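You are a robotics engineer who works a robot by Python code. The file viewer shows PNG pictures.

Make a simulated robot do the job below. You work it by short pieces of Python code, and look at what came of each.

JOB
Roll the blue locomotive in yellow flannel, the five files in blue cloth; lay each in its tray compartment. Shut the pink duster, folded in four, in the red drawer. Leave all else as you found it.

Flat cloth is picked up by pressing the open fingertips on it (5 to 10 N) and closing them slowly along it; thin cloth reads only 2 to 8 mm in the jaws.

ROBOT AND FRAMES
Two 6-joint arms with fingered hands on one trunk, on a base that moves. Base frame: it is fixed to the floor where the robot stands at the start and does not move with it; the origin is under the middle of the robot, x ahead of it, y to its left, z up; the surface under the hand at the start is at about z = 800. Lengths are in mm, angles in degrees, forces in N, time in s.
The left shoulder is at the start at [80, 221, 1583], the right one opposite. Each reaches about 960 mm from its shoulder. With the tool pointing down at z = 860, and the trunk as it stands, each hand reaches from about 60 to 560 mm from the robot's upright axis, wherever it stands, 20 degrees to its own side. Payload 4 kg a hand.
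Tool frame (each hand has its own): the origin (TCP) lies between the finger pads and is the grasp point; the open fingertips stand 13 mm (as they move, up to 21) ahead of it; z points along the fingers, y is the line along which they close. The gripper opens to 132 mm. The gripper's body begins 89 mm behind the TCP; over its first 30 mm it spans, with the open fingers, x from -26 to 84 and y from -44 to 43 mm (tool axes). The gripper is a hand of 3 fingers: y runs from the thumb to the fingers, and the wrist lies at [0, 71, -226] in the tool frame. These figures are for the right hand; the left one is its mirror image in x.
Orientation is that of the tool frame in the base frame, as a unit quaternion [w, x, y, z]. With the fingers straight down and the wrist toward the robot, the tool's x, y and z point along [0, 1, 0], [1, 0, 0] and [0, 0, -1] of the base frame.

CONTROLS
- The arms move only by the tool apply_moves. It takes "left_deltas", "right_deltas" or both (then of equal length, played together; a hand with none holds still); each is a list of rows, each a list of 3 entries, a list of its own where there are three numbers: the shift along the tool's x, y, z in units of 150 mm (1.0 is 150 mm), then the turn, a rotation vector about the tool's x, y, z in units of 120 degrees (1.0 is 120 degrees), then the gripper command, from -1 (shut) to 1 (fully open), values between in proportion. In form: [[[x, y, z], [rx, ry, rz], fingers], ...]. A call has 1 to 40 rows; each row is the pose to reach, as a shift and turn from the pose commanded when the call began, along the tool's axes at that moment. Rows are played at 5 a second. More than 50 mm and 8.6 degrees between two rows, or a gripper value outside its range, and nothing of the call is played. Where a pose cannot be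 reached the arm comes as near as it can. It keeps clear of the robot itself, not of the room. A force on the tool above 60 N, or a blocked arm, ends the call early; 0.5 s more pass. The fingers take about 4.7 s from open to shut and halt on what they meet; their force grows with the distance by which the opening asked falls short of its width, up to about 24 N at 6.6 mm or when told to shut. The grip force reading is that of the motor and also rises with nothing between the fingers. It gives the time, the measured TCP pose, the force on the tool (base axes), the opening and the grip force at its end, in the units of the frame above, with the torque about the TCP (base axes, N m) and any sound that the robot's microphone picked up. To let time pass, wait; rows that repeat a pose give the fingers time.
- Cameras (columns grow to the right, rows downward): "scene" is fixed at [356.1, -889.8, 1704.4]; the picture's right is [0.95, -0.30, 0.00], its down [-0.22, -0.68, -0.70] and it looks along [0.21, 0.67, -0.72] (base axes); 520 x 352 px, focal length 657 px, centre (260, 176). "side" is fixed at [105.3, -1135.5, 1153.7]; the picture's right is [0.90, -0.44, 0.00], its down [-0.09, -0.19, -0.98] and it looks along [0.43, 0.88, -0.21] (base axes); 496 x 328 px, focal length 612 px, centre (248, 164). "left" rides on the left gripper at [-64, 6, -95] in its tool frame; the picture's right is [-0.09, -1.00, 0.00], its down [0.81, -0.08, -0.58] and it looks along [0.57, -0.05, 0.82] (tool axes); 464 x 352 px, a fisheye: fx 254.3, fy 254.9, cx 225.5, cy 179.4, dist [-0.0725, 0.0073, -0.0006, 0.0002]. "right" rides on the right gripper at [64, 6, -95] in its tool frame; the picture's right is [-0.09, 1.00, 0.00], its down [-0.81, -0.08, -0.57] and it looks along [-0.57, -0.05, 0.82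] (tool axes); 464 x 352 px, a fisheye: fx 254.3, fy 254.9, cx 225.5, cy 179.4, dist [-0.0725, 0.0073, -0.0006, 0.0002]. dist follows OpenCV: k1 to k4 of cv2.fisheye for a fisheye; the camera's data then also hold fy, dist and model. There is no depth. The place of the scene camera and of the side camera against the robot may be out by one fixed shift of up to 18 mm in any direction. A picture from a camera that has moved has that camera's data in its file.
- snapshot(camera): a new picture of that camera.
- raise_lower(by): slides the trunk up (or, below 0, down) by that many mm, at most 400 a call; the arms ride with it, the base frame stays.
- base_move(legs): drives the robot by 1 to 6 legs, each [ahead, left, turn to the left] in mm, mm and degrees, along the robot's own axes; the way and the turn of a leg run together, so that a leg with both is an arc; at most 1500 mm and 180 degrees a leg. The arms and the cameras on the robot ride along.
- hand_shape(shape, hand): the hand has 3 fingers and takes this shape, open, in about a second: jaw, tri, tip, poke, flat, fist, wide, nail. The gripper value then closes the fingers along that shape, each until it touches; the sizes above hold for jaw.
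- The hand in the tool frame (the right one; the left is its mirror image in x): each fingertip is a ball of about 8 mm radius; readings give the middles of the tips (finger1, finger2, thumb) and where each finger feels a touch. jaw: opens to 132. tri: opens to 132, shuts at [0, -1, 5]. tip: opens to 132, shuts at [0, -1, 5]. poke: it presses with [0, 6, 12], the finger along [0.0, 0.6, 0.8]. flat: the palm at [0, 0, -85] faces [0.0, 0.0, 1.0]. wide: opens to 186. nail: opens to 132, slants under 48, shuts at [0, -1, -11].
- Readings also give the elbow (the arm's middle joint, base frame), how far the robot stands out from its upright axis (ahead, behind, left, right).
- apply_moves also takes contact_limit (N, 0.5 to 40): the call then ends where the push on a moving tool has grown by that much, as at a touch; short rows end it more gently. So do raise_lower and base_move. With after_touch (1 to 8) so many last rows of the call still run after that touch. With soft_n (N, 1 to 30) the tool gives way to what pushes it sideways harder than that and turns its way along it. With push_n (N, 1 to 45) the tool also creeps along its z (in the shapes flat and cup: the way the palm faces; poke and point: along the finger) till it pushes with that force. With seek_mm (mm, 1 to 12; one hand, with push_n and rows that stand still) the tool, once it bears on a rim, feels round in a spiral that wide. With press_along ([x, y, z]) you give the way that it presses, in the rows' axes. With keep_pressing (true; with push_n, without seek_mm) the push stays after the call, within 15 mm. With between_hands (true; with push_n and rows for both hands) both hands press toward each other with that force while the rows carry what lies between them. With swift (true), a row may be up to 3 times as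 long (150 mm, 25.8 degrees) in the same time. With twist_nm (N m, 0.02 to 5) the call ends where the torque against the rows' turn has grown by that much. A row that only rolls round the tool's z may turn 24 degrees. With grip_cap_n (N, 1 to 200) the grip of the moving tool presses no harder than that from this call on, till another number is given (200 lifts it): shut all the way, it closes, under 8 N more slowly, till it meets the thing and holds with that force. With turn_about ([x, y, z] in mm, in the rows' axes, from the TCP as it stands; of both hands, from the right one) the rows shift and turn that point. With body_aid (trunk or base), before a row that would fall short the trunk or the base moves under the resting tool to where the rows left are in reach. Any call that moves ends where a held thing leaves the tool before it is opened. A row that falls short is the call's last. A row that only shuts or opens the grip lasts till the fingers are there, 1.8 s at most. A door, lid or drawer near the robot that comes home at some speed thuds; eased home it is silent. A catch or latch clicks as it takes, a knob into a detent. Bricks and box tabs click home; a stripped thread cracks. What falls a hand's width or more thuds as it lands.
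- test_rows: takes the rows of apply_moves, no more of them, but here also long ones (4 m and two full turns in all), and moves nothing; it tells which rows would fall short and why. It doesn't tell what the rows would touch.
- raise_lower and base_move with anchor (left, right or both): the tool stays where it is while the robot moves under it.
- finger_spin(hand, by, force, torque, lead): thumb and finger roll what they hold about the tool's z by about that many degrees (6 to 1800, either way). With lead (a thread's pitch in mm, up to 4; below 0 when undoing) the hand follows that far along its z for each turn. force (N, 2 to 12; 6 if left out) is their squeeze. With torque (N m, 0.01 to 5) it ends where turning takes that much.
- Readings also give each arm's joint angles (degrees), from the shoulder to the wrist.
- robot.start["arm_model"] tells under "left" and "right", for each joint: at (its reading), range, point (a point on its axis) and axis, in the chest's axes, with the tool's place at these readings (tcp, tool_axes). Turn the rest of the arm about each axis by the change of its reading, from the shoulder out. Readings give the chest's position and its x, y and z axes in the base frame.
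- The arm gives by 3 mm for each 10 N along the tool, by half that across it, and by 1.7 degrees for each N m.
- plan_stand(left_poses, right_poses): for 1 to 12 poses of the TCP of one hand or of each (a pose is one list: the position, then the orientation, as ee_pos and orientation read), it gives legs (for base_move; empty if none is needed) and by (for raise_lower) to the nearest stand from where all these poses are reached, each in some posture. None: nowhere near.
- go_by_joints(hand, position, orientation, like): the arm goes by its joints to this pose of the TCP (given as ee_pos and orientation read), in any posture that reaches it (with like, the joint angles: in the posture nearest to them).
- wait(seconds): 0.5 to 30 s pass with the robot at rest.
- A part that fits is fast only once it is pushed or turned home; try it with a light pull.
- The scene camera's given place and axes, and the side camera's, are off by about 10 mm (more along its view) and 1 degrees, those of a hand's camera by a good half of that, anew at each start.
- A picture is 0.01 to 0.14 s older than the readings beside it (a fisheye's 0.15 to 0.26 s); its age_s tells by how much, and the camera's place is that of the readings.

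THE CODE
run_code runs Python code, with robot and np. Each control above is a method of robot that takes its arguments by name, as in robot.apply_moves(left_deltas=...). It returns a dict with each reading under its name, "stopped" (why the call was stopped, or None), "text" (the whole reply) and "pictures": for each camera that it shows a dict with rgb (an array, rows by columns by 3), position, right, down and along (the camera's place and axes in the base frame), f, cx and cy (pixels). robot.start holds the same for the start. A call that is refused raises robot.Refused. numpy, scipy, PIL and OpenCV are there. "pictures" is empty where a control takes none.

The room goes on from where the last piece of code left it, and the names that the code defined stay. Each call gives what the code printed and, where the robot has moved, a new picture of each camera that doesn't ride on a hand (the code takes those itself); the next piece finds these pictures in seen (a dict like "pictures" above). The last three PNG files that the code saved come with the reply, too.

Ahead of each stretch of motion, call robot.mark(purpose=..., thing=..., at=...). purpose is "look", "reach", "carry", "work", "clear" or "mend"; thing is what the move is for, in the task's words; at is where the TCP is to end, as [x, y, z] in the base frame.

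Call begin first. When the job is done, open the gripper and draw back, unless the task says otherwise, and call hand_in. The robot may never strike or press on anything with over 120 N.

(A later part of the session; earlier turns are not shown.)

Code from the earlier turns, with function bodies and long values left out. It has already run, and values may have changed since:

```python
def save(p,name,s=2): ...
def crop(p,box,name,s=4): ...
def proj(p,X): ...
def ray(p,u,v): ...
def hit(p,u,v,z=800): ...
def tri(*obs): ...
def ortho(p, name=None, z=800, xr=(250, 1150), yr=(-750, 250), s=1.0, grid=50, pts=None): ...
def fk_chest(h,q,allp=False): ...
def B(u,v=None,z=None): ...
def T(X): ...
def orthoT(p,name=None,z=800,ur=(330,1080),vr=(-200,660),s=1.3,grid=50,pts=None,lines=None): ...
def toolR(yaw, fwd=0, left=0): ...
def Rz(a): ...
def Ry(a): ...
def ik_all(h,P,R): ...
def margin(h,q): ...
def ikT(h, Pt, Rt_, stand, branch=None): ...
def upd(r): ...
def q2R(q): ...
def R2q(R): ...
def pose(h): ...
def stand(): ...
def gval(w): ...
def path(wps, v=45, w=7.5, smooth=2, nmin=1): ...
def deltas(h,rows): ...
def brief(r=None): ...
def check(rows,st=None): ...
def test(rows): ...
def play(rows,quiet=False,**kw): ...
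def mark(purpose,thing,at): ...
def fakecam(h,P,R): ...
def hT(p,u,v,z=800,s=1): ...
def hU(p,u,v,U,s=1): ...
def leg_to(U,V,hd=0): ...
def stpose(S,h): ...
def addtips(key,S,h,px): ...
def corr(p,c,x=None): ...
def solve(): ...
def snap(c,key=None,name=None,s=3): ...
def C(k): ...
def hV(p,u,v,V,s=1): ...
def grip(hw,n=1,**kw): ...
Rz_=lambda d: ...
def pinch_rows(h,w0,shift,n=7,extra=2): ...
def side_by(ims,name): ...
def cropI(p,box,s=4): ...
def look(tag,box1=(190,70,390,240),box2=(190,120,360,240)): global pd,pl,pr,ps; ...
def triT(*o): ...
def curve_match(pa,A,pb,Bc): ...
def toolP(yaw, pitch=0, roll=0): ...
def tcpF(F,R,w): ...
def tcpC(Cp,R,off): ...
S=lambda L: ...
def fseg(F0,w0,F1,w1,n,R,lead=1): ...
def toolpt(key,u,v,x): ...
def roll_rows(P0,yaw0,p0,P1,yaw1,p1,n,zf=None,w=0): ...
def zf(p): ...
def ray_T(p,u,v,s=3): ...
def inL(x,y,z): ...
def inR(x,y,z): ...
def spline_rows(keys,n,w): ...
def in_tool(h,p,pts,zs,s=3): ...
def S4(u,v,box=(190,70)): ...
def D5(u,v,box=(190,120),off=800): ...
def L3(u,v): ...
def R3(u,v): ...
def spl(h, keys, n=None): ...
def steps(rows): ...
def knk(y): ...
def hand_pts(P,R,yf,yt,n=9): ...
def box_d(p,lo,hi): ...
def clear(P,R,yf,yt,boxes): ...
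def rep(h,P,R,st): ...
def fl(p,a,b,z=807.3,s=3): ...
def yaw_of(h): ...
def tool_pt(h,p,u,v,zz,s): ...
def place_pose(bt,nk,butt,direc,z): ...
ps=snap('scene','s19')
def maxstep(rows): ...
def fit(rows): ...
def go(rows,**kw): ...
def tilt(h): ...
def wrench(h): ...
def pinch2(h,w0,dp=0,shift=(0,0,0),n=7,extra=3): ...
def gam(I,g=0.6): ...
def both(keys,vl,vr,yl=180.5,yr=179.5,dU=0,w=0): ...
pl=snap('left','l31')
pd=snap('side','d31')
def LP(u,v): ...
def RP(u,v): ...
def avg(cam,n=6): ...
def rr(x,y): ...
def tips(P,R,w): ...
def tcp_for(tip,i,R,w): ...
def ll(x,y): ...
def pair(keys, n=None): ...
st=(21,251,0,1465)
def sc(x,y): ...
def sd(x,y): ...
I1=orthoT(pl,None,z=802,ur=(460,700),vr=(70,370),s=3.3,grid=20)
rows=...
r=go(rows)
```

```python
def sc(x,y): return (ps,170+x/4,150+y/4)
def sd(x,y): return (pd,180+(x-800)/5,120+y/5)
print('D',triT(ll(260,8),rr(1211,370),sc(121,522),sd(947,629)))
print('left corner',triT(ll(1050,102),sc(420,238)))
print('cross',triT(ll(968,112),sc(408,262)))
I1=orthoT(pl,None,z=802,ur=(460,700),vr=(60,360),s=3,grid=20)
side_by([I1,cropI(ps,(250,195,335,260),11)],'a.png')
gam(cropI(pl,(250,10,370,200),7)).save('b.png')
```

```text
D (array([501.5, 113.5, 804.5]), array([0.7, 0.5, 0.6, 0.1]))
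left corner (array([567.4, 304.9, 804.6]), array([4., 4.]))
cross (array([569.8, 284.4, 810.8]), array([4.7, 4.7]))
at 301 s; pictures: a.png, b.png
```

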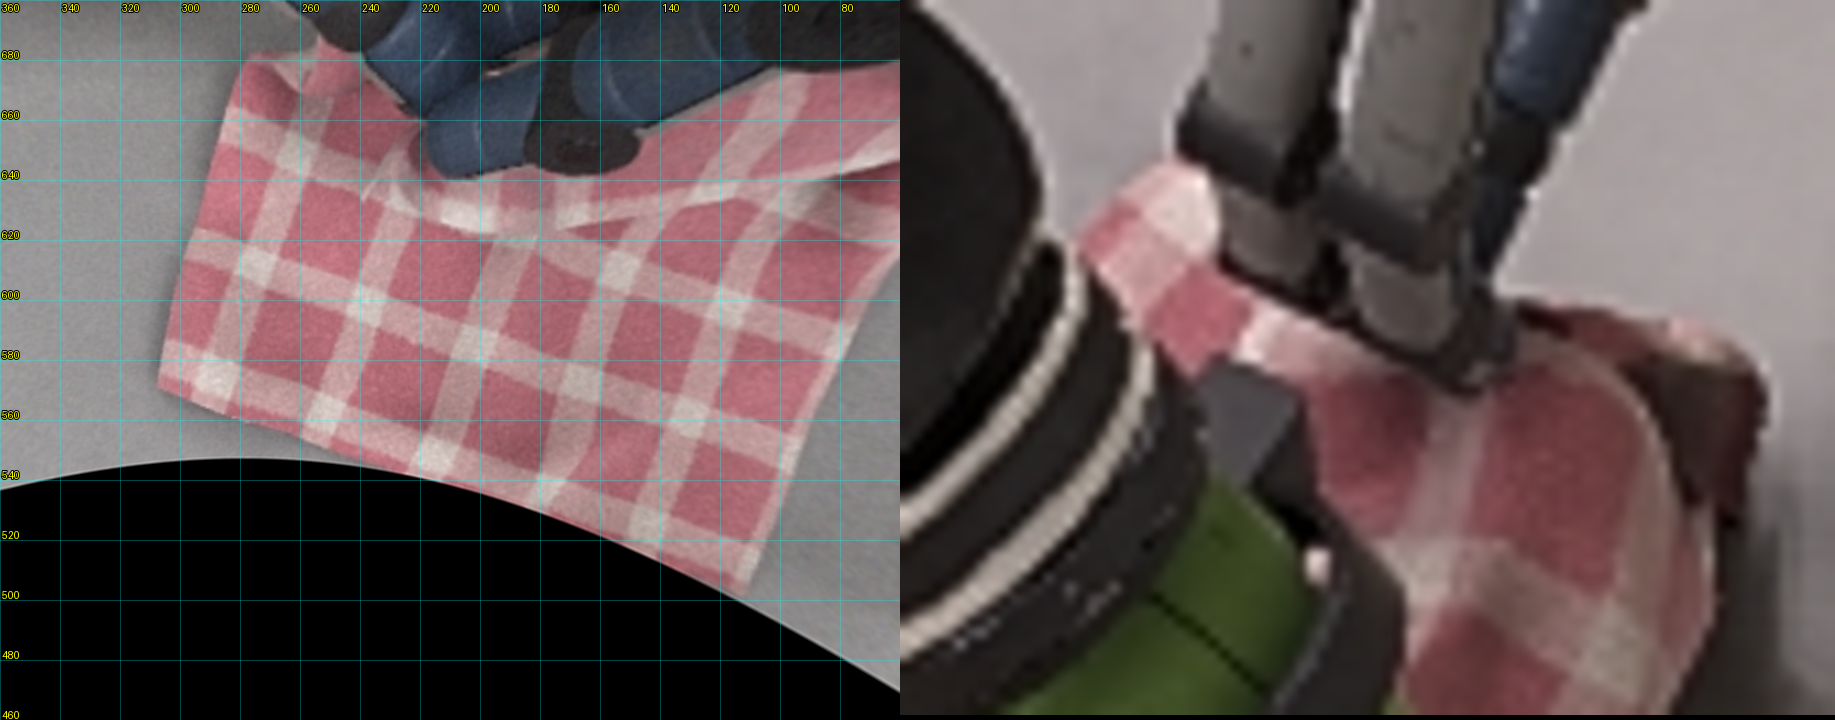

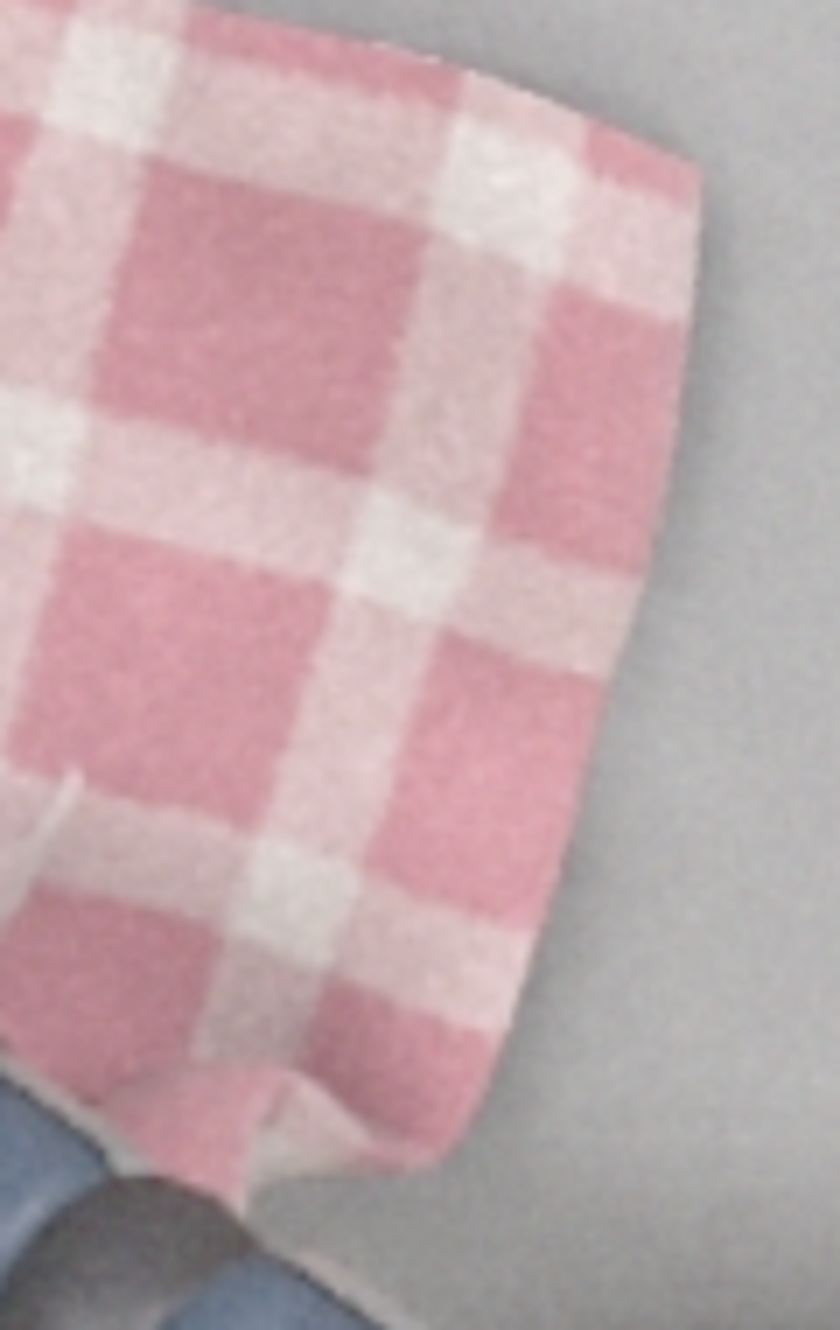

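```python
p=C('ly9'); q=C('sy9'); r_=C('ry9')
I1=orthoT(p,None,z=823,ur=(380,540),vr=(150,400),s=3.4,grid=20)
I2=orthoT(q,None,z=823,ur=(380,540),vr=(150,400),s=3.4,grid=20)
side_by([I1,I2],'a.png')
gam(cropI(p,(215,65,310,200),8)).save('b.png')
```

```text
at 301 s; pictures: a.png, b.png
```

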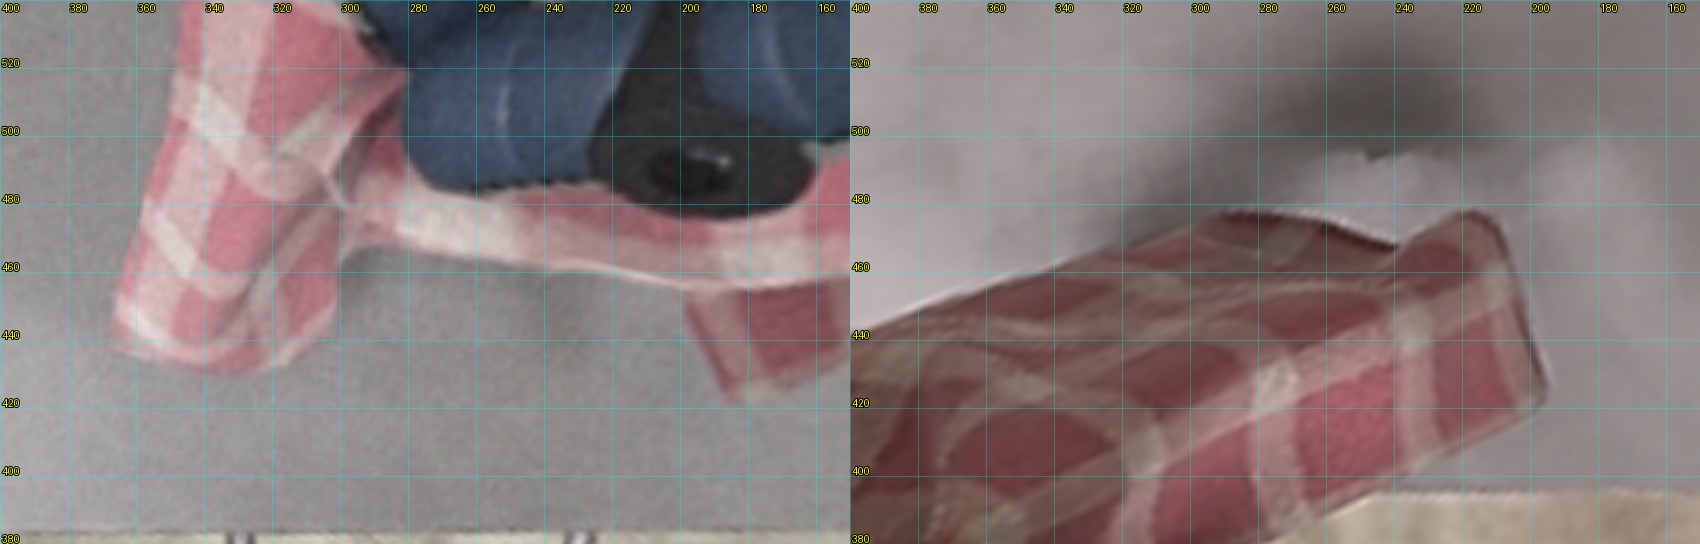

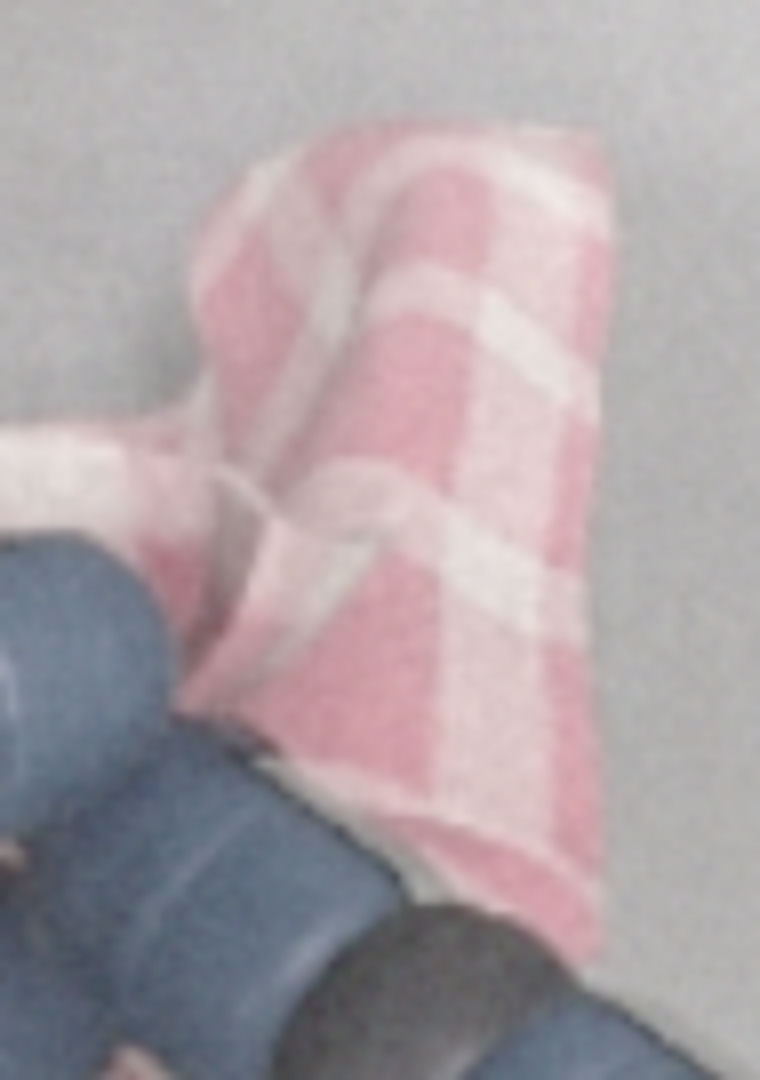

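```python
st=(20,250,0,1601)
print(rep('left',np.array([470,405,1040.]),toolP(246,-10),st),rep('right',np.array([490,250,1015.]),toolP(185,2,-7),st))
mark('mend','pink duster',(480,328,1028))
r=upd(robot.raise_lower(by=135)); brief(r)
rows=pair([(0,None,0,0,0,0,0,(255,-12,0),(169,1,-7)),
           (4,590,205,1030,-18,157.5,18,(251,-11,0),(176,2,-7)),
           (11,478,325,1028,-20,156,24,(247,-10,0),(186,2,-7))])
r=go(rows)
look('y13',(140,30,340,270),(160,70,340,262))
```

```text
([-15, -1, 0, 105, -30, -98, -105], 17) ([-30, -2, 0, 100, -14, -57, -149], 23)
t=303.4 stopped=None
 left P[ 628.3  229.6 1003.2] yaw -105 z[-0.05 -0.2  -0.98] F[-0.7  1.1 -0.2] w 0.0 gf 14.2 q[-27, 35, 0, 51, -27, -92, -77]
 right P[644.4  70.2 992.5] yaw 169 z[ 0.04  0.12 -0.99] F[-0.2 -0.1  0.2] w 0.0 gf 14.1 q[-3, 13, 0, 81, -6, -53, -161]
 stand [  20.3  250.3    0.  1587.3]
 extra {'right hand out of reach, approached as far as the arm can': 'row 1'}
left max step 26.5 1.6
right max step 26.4 2.2
left n 11 min margin 13.4 end q [-15, -1, 0, 107, -30, -100, -105]
right n 11 min margin 9.2 end q [-30, -3, 0, 103, -12, -59, -152]
t=306.9 stopped=None
 left P[ 467.9  404.5 1039.6] yaw -113 z[-0.07 -0.16 -0.98] F[-0.6  0.9  0.3] w 0.0 gf 14.5 q[-15, -1, 0, 108, -30, -101, -106]
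 right P[ 486.9  248.1 1016.1] yaw -174 z[ 0.02  0.12 -0.99] F[-0.1 -0.5  0.1] w 0.0 gf 14.4 q[-30, -3, 0, 104, -13, -60, -151]
 stand [  17.7  251.8    0.  1587.3]
 extra {"left joints allow a turn about the tool's z of": [60.0, -20.0], "right joints allow a turn about the tool's z of": [90.0, -10.0]}
at 308 s; pictures: scene, side, b.png, a.png, c.png
```

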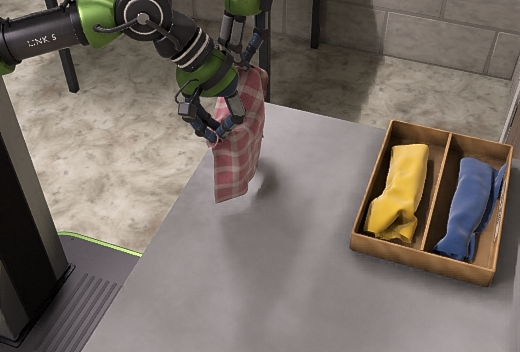

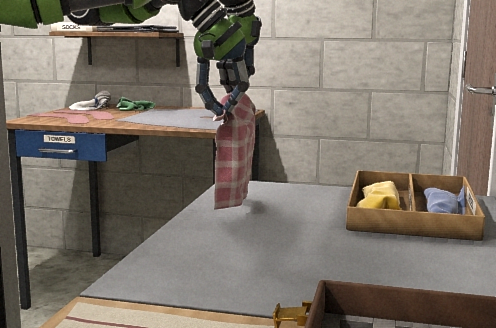

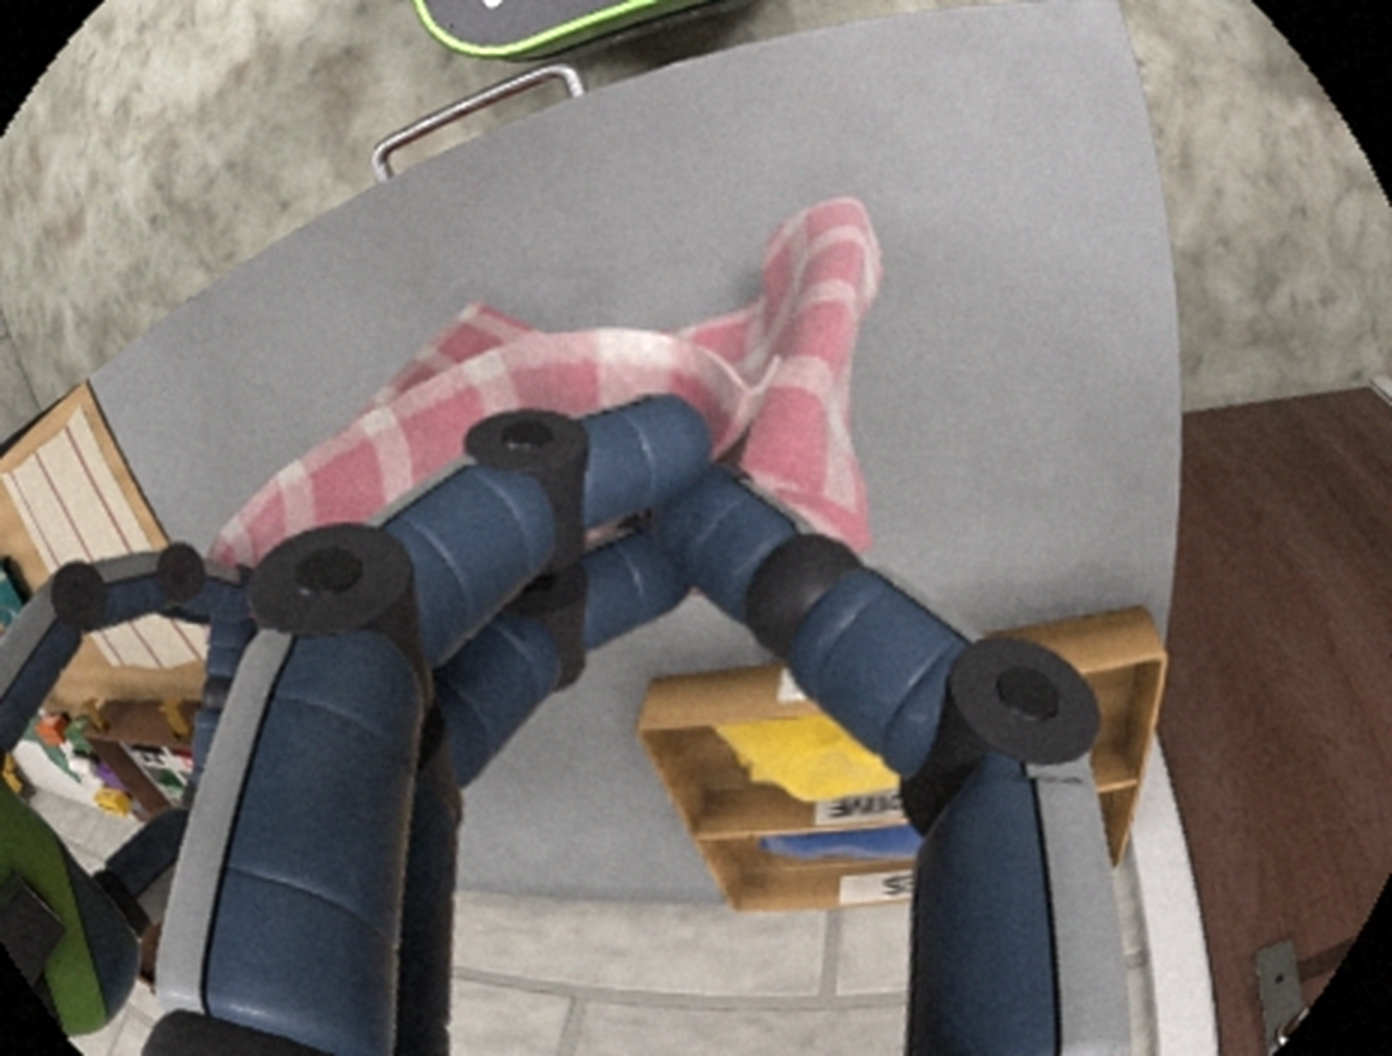

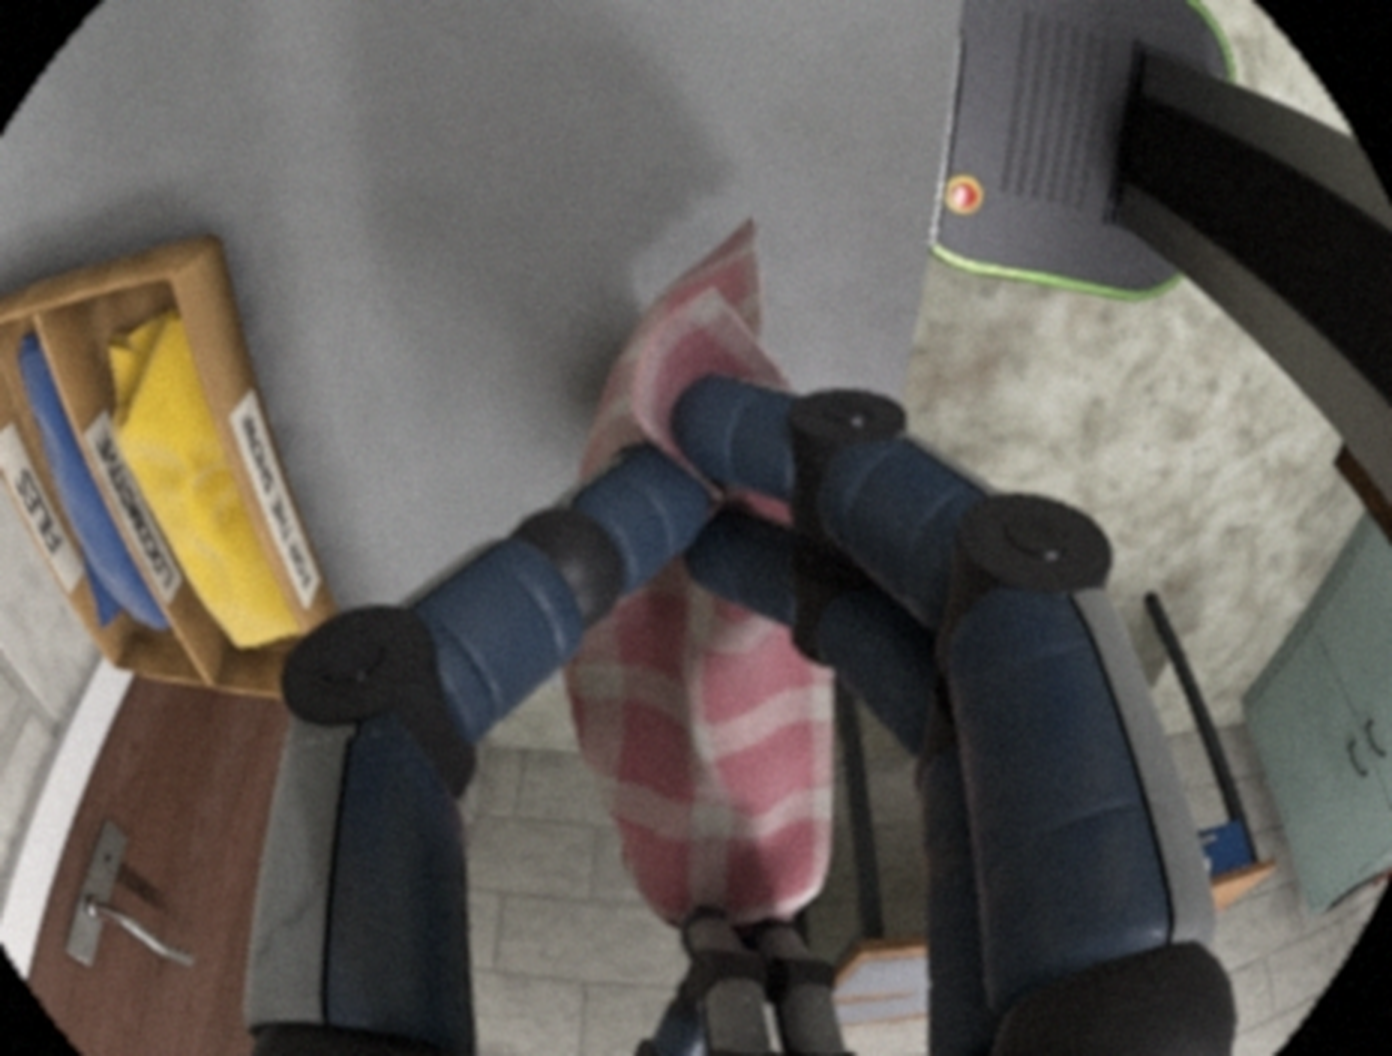

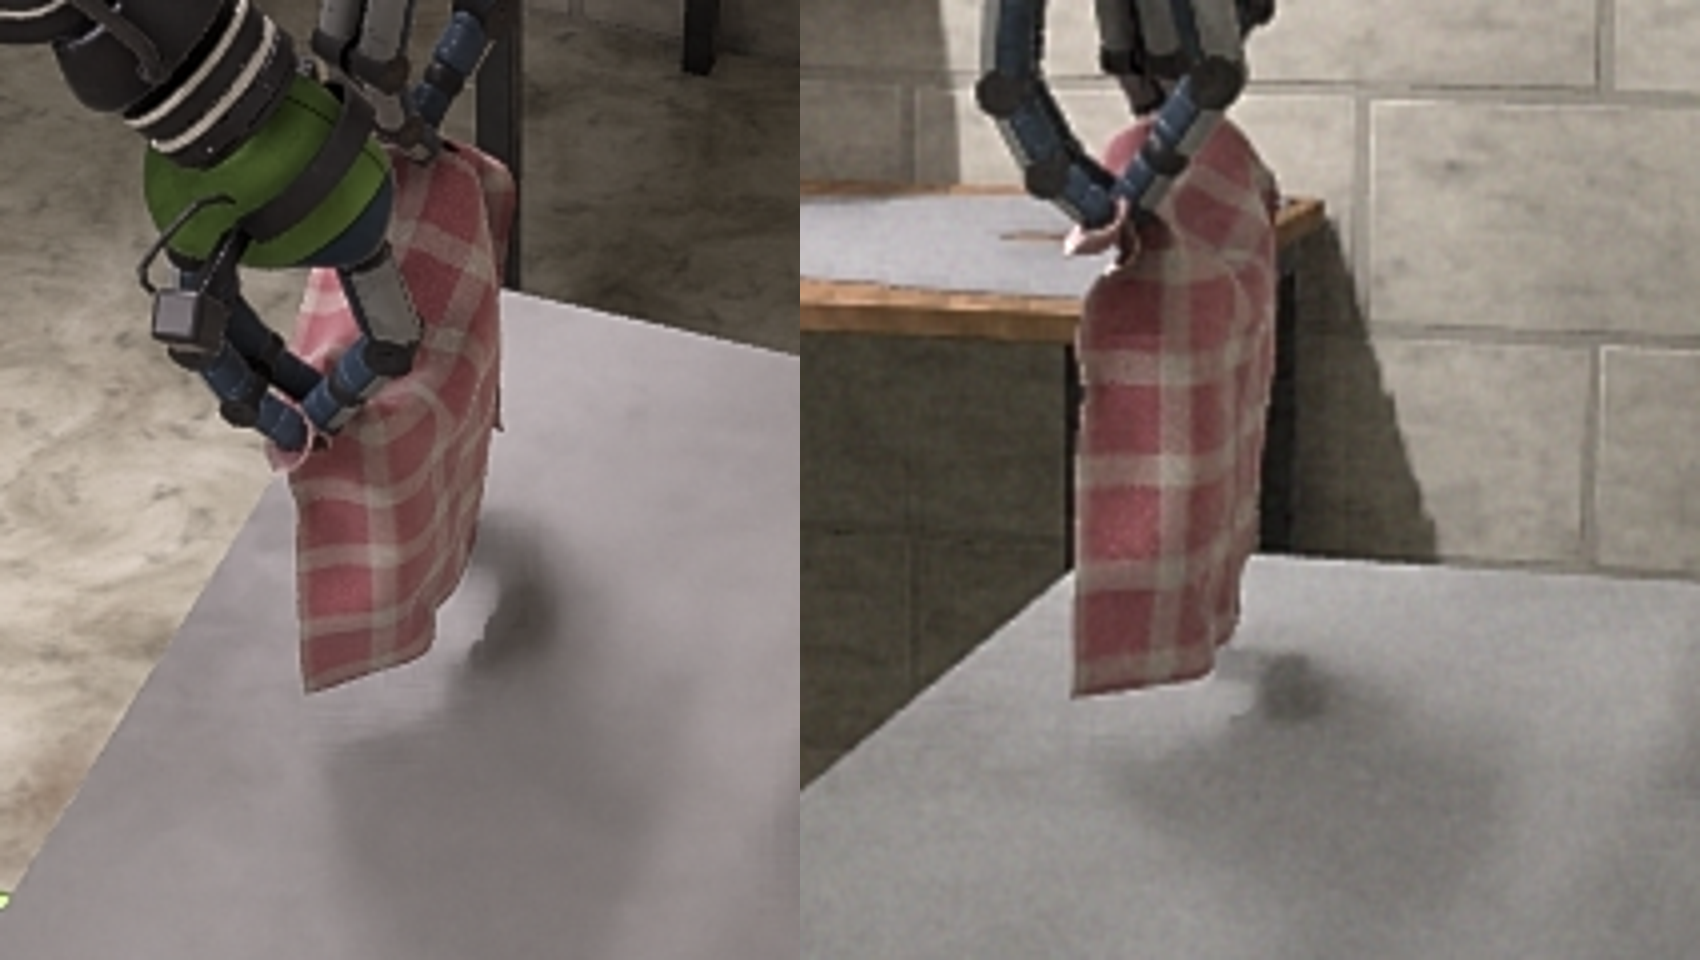

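```python
mark('work','pink duster',(545,270,925))
rows=pair([(0,None,0,0,0,0,0,(247,-10,0),(186,2,-7)),
           (5,600,265,1030,-20,157,20,(250,-11,0),(180,2,-7)),
           (9,655,228,1026,-22,158,16,(253,-11,0),(176,2,-7)),
           (12,640,236,1004,-22,158,14,(254,-11,0),(176,2,-7)),
           (17,585,268,965,-22,158,12,(256,-11,0),(177,2,-7)),
           (22,530,290,920,-24,158,8,(258,-11,0),(178,2,-7))])
r=go(rows)
look('y14',(150,70,350,290),(170,90,350,266))
```

```text
left max step 32.4 0.8
right max step 32.5 1.4
left n 22 min margin 14.8 end q [-17, 10, 0, 75, -29, -88, -83]
right n 22 min margin 11.2 end q [-23, 4, 0, 79, -17, -43, -145]
t=313.5 stopped=None
 left P[518.5 368.4 924.6] yaw -102 z[-0.03 -0.19 -0.98] F[-0.6  0.9  0.3] w 0.0 gf 14.3 q[-17, 9, 0, 77, -29, -88, -83]
 right P[541.8 209.8 915.8] yaw 178 z[ 0.04  0.12 -0.99] F[ 0.3 -0.2  0.4] w 0.0 gf 13.5 q[-23, 4, 0, 80, -17, -43, -144]
 stand [  18.3  251.5    0.  1587.4]
 extra {"left joints allow a turn about the tool's z of": [80.0, -60.0], "right joints allow a turn about the tool's z of": [330.0, -10.0]}
at 314 s; pictures: scene, side, b.png, a.png, c.png
```

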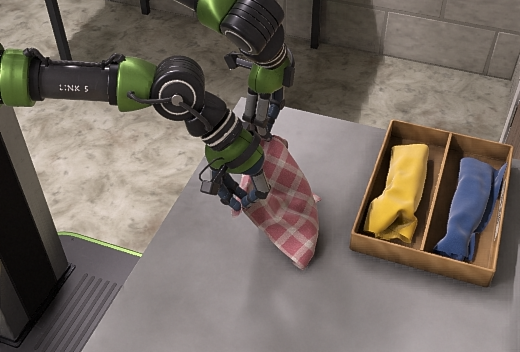

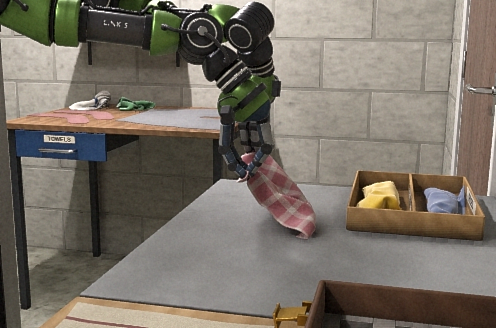

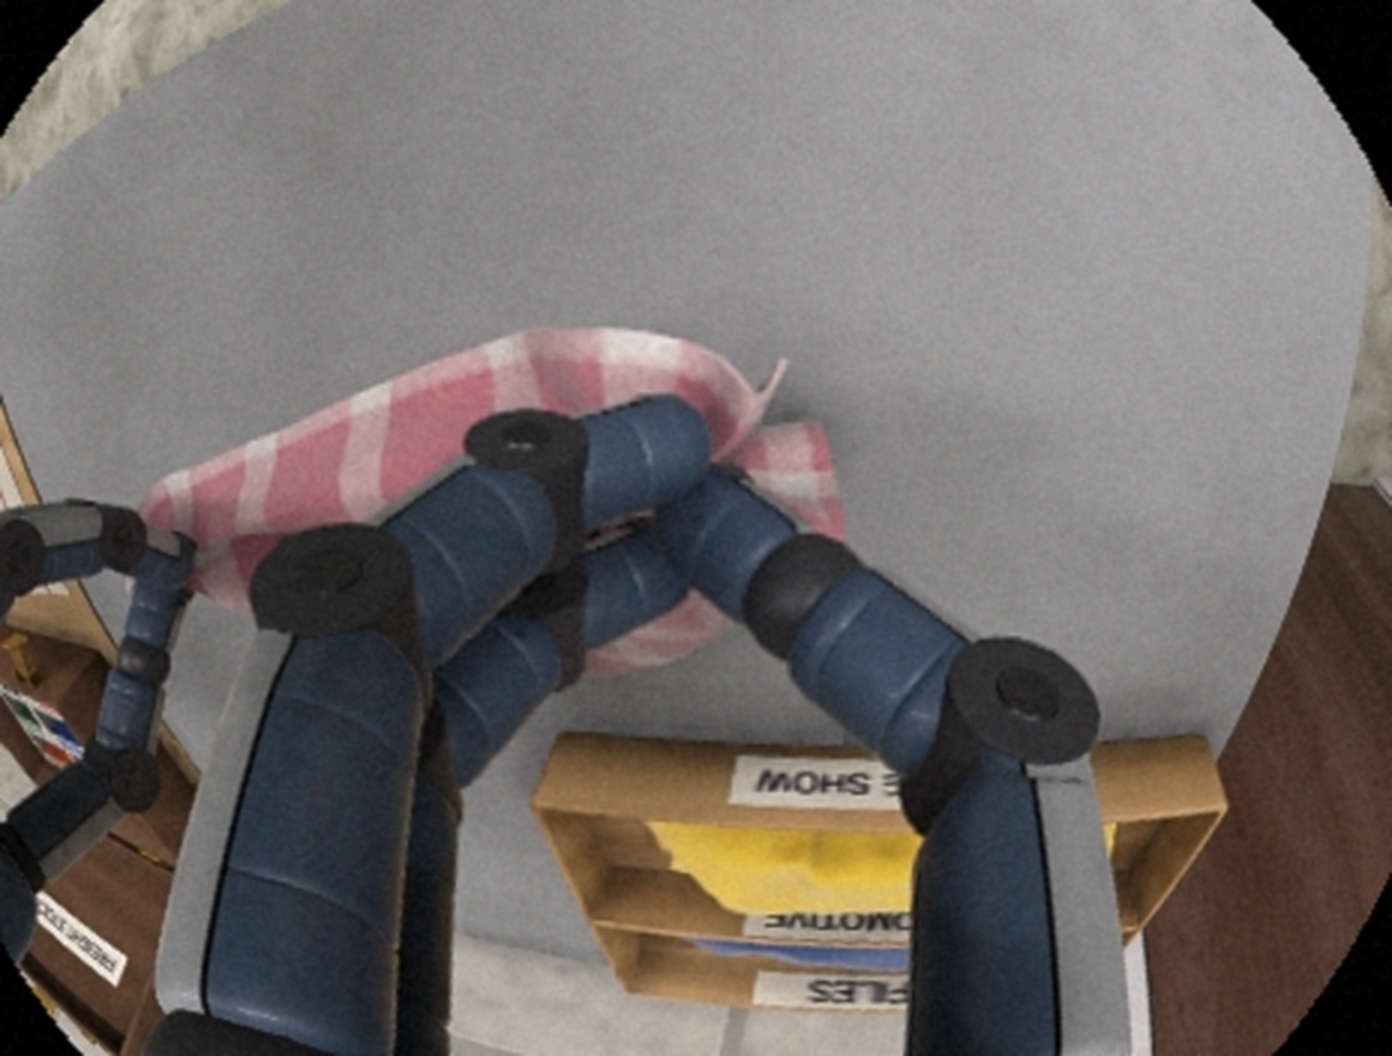

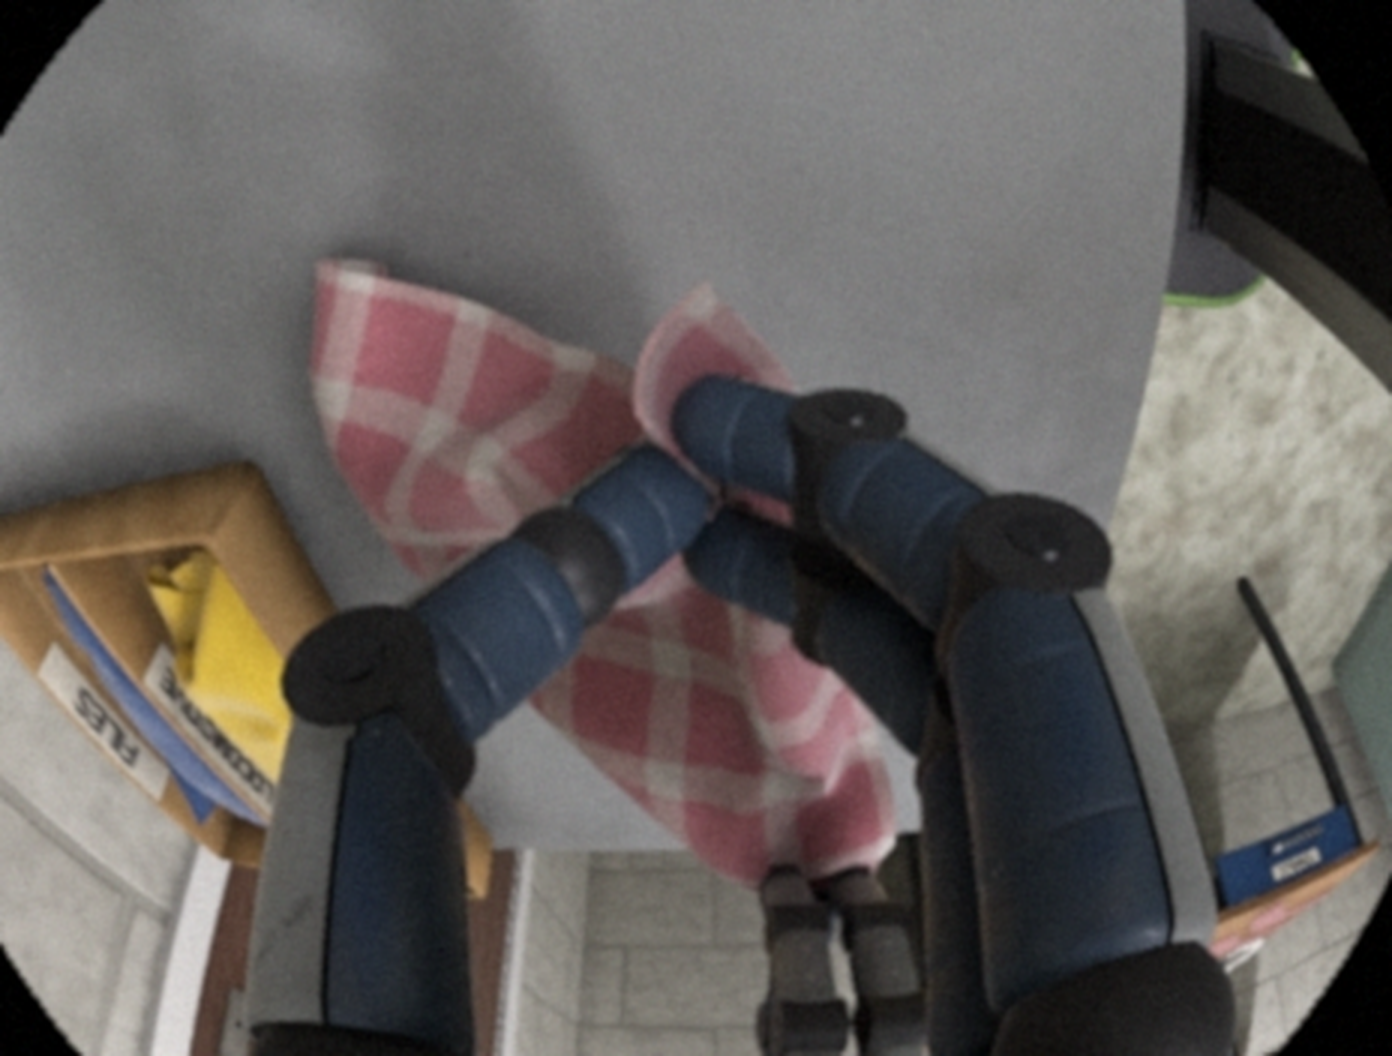

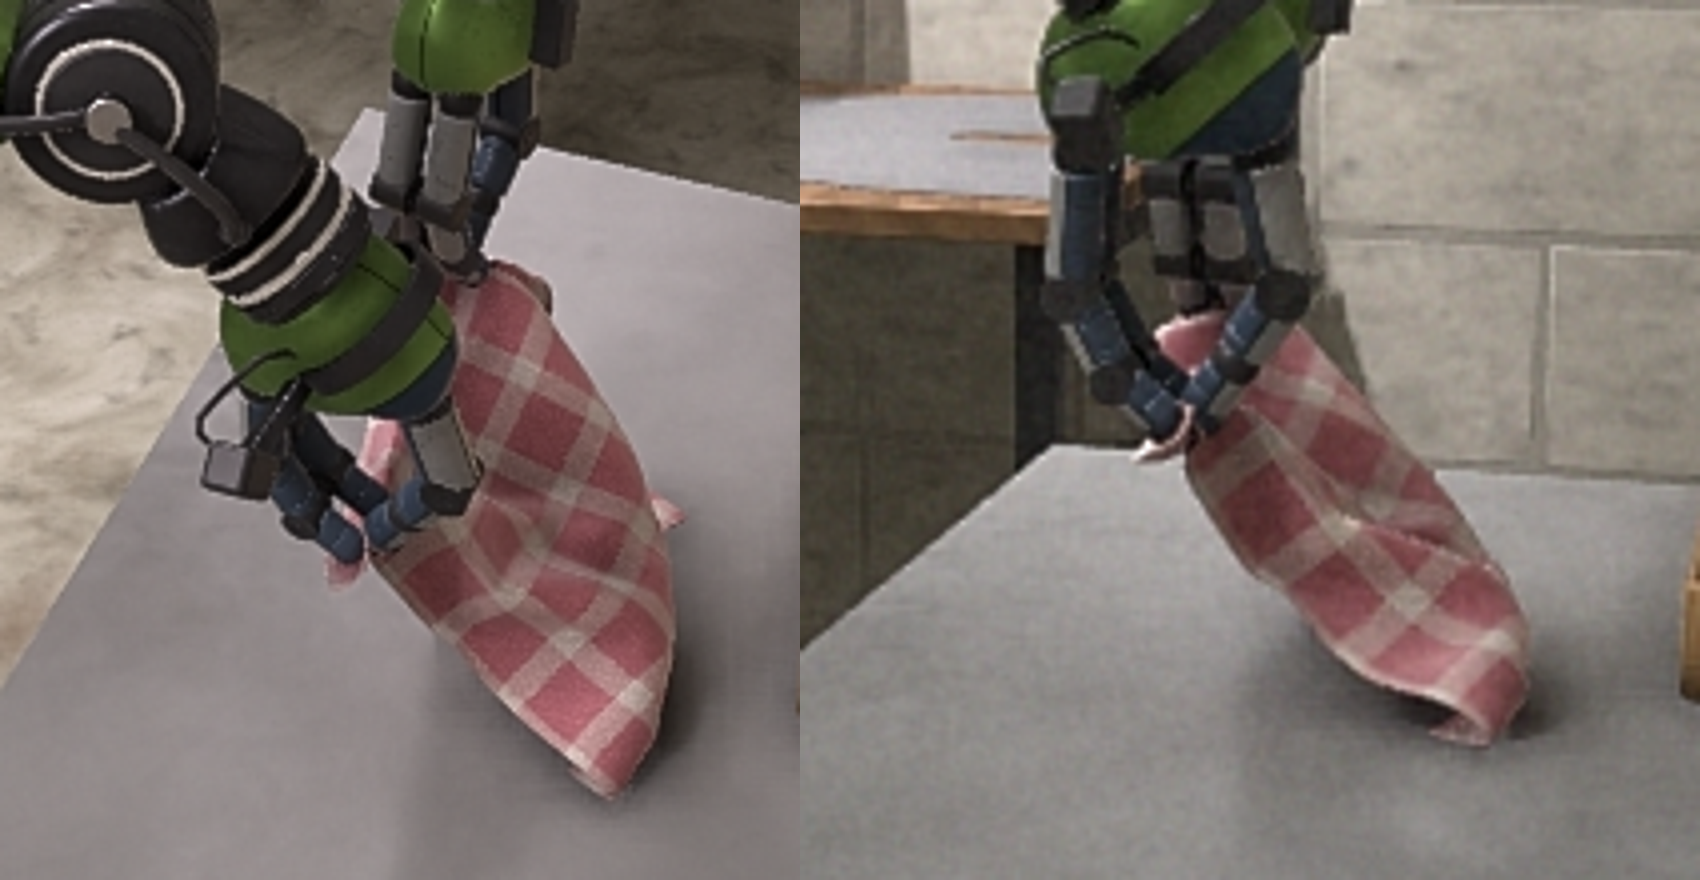

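```python
mark('work','pink duster',(440,296,832))
rows=pair([(0,None,0,0,0,0,0,(258,-11,0),(178,2,-7)),
           (4,485,293,912,-26,158,6,(260,-11,0),(177,1,-7)),
           (8,455,296,875,-27,158,3,(263,-10,0),(176,0,-7)),
           (12,441,297,832,-28,158,0,(265,-10,0),(175,-1,-7))])
print([round(np.linalg.norm(a[0]+a[1]@[0,71,-226]-b[0]-b[1]@[0,71,-226])) for a,b in zip(rows['left'],rows['right'])])
r=go(rows)
look('y15',(130,90,330,290),(160,120,340,280))
```

```text
[166, 165, 164, 163, 162, 160, 158, 156, 156, 155, 155, 154]
left max step 13.5 0.9
right max step 12.9 0.4
left n 12 min margin 25.0 end q [-21, 1, 0, 70, -29, -81, -67]
right n 12 min margin 28.6 end q [-29, -2, 0, 71, -28, -36, -125]
t=316.8 stopped=None
 left P[426.8 376.  831.7] yaw -95 z[-0.01 -0.17 -0.99] F[-0.9  1.1  0.7] w 0.0 gf 13.8 q[-21, 0, 0, 71, -29, -82, -67]
 right P[456.1 218.4 832.1] yaw 175 z[-0.01  0.12 -0.99] F[-0.4 -0.3  0.7] w 0.0 gf 13.8 q[-30, -2, 0, 72, -29, -37, -124]
 stand [  18.1  251.6    0.  1587.3]
 extra {"left joints allow a turn about the tool's z of": [80.0, -260.0], "right joints allow a turn about the tool's z of": [320.0, -20.0]}
at 317 s; pictures: scene, side, b.png, a.png, c.png
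```

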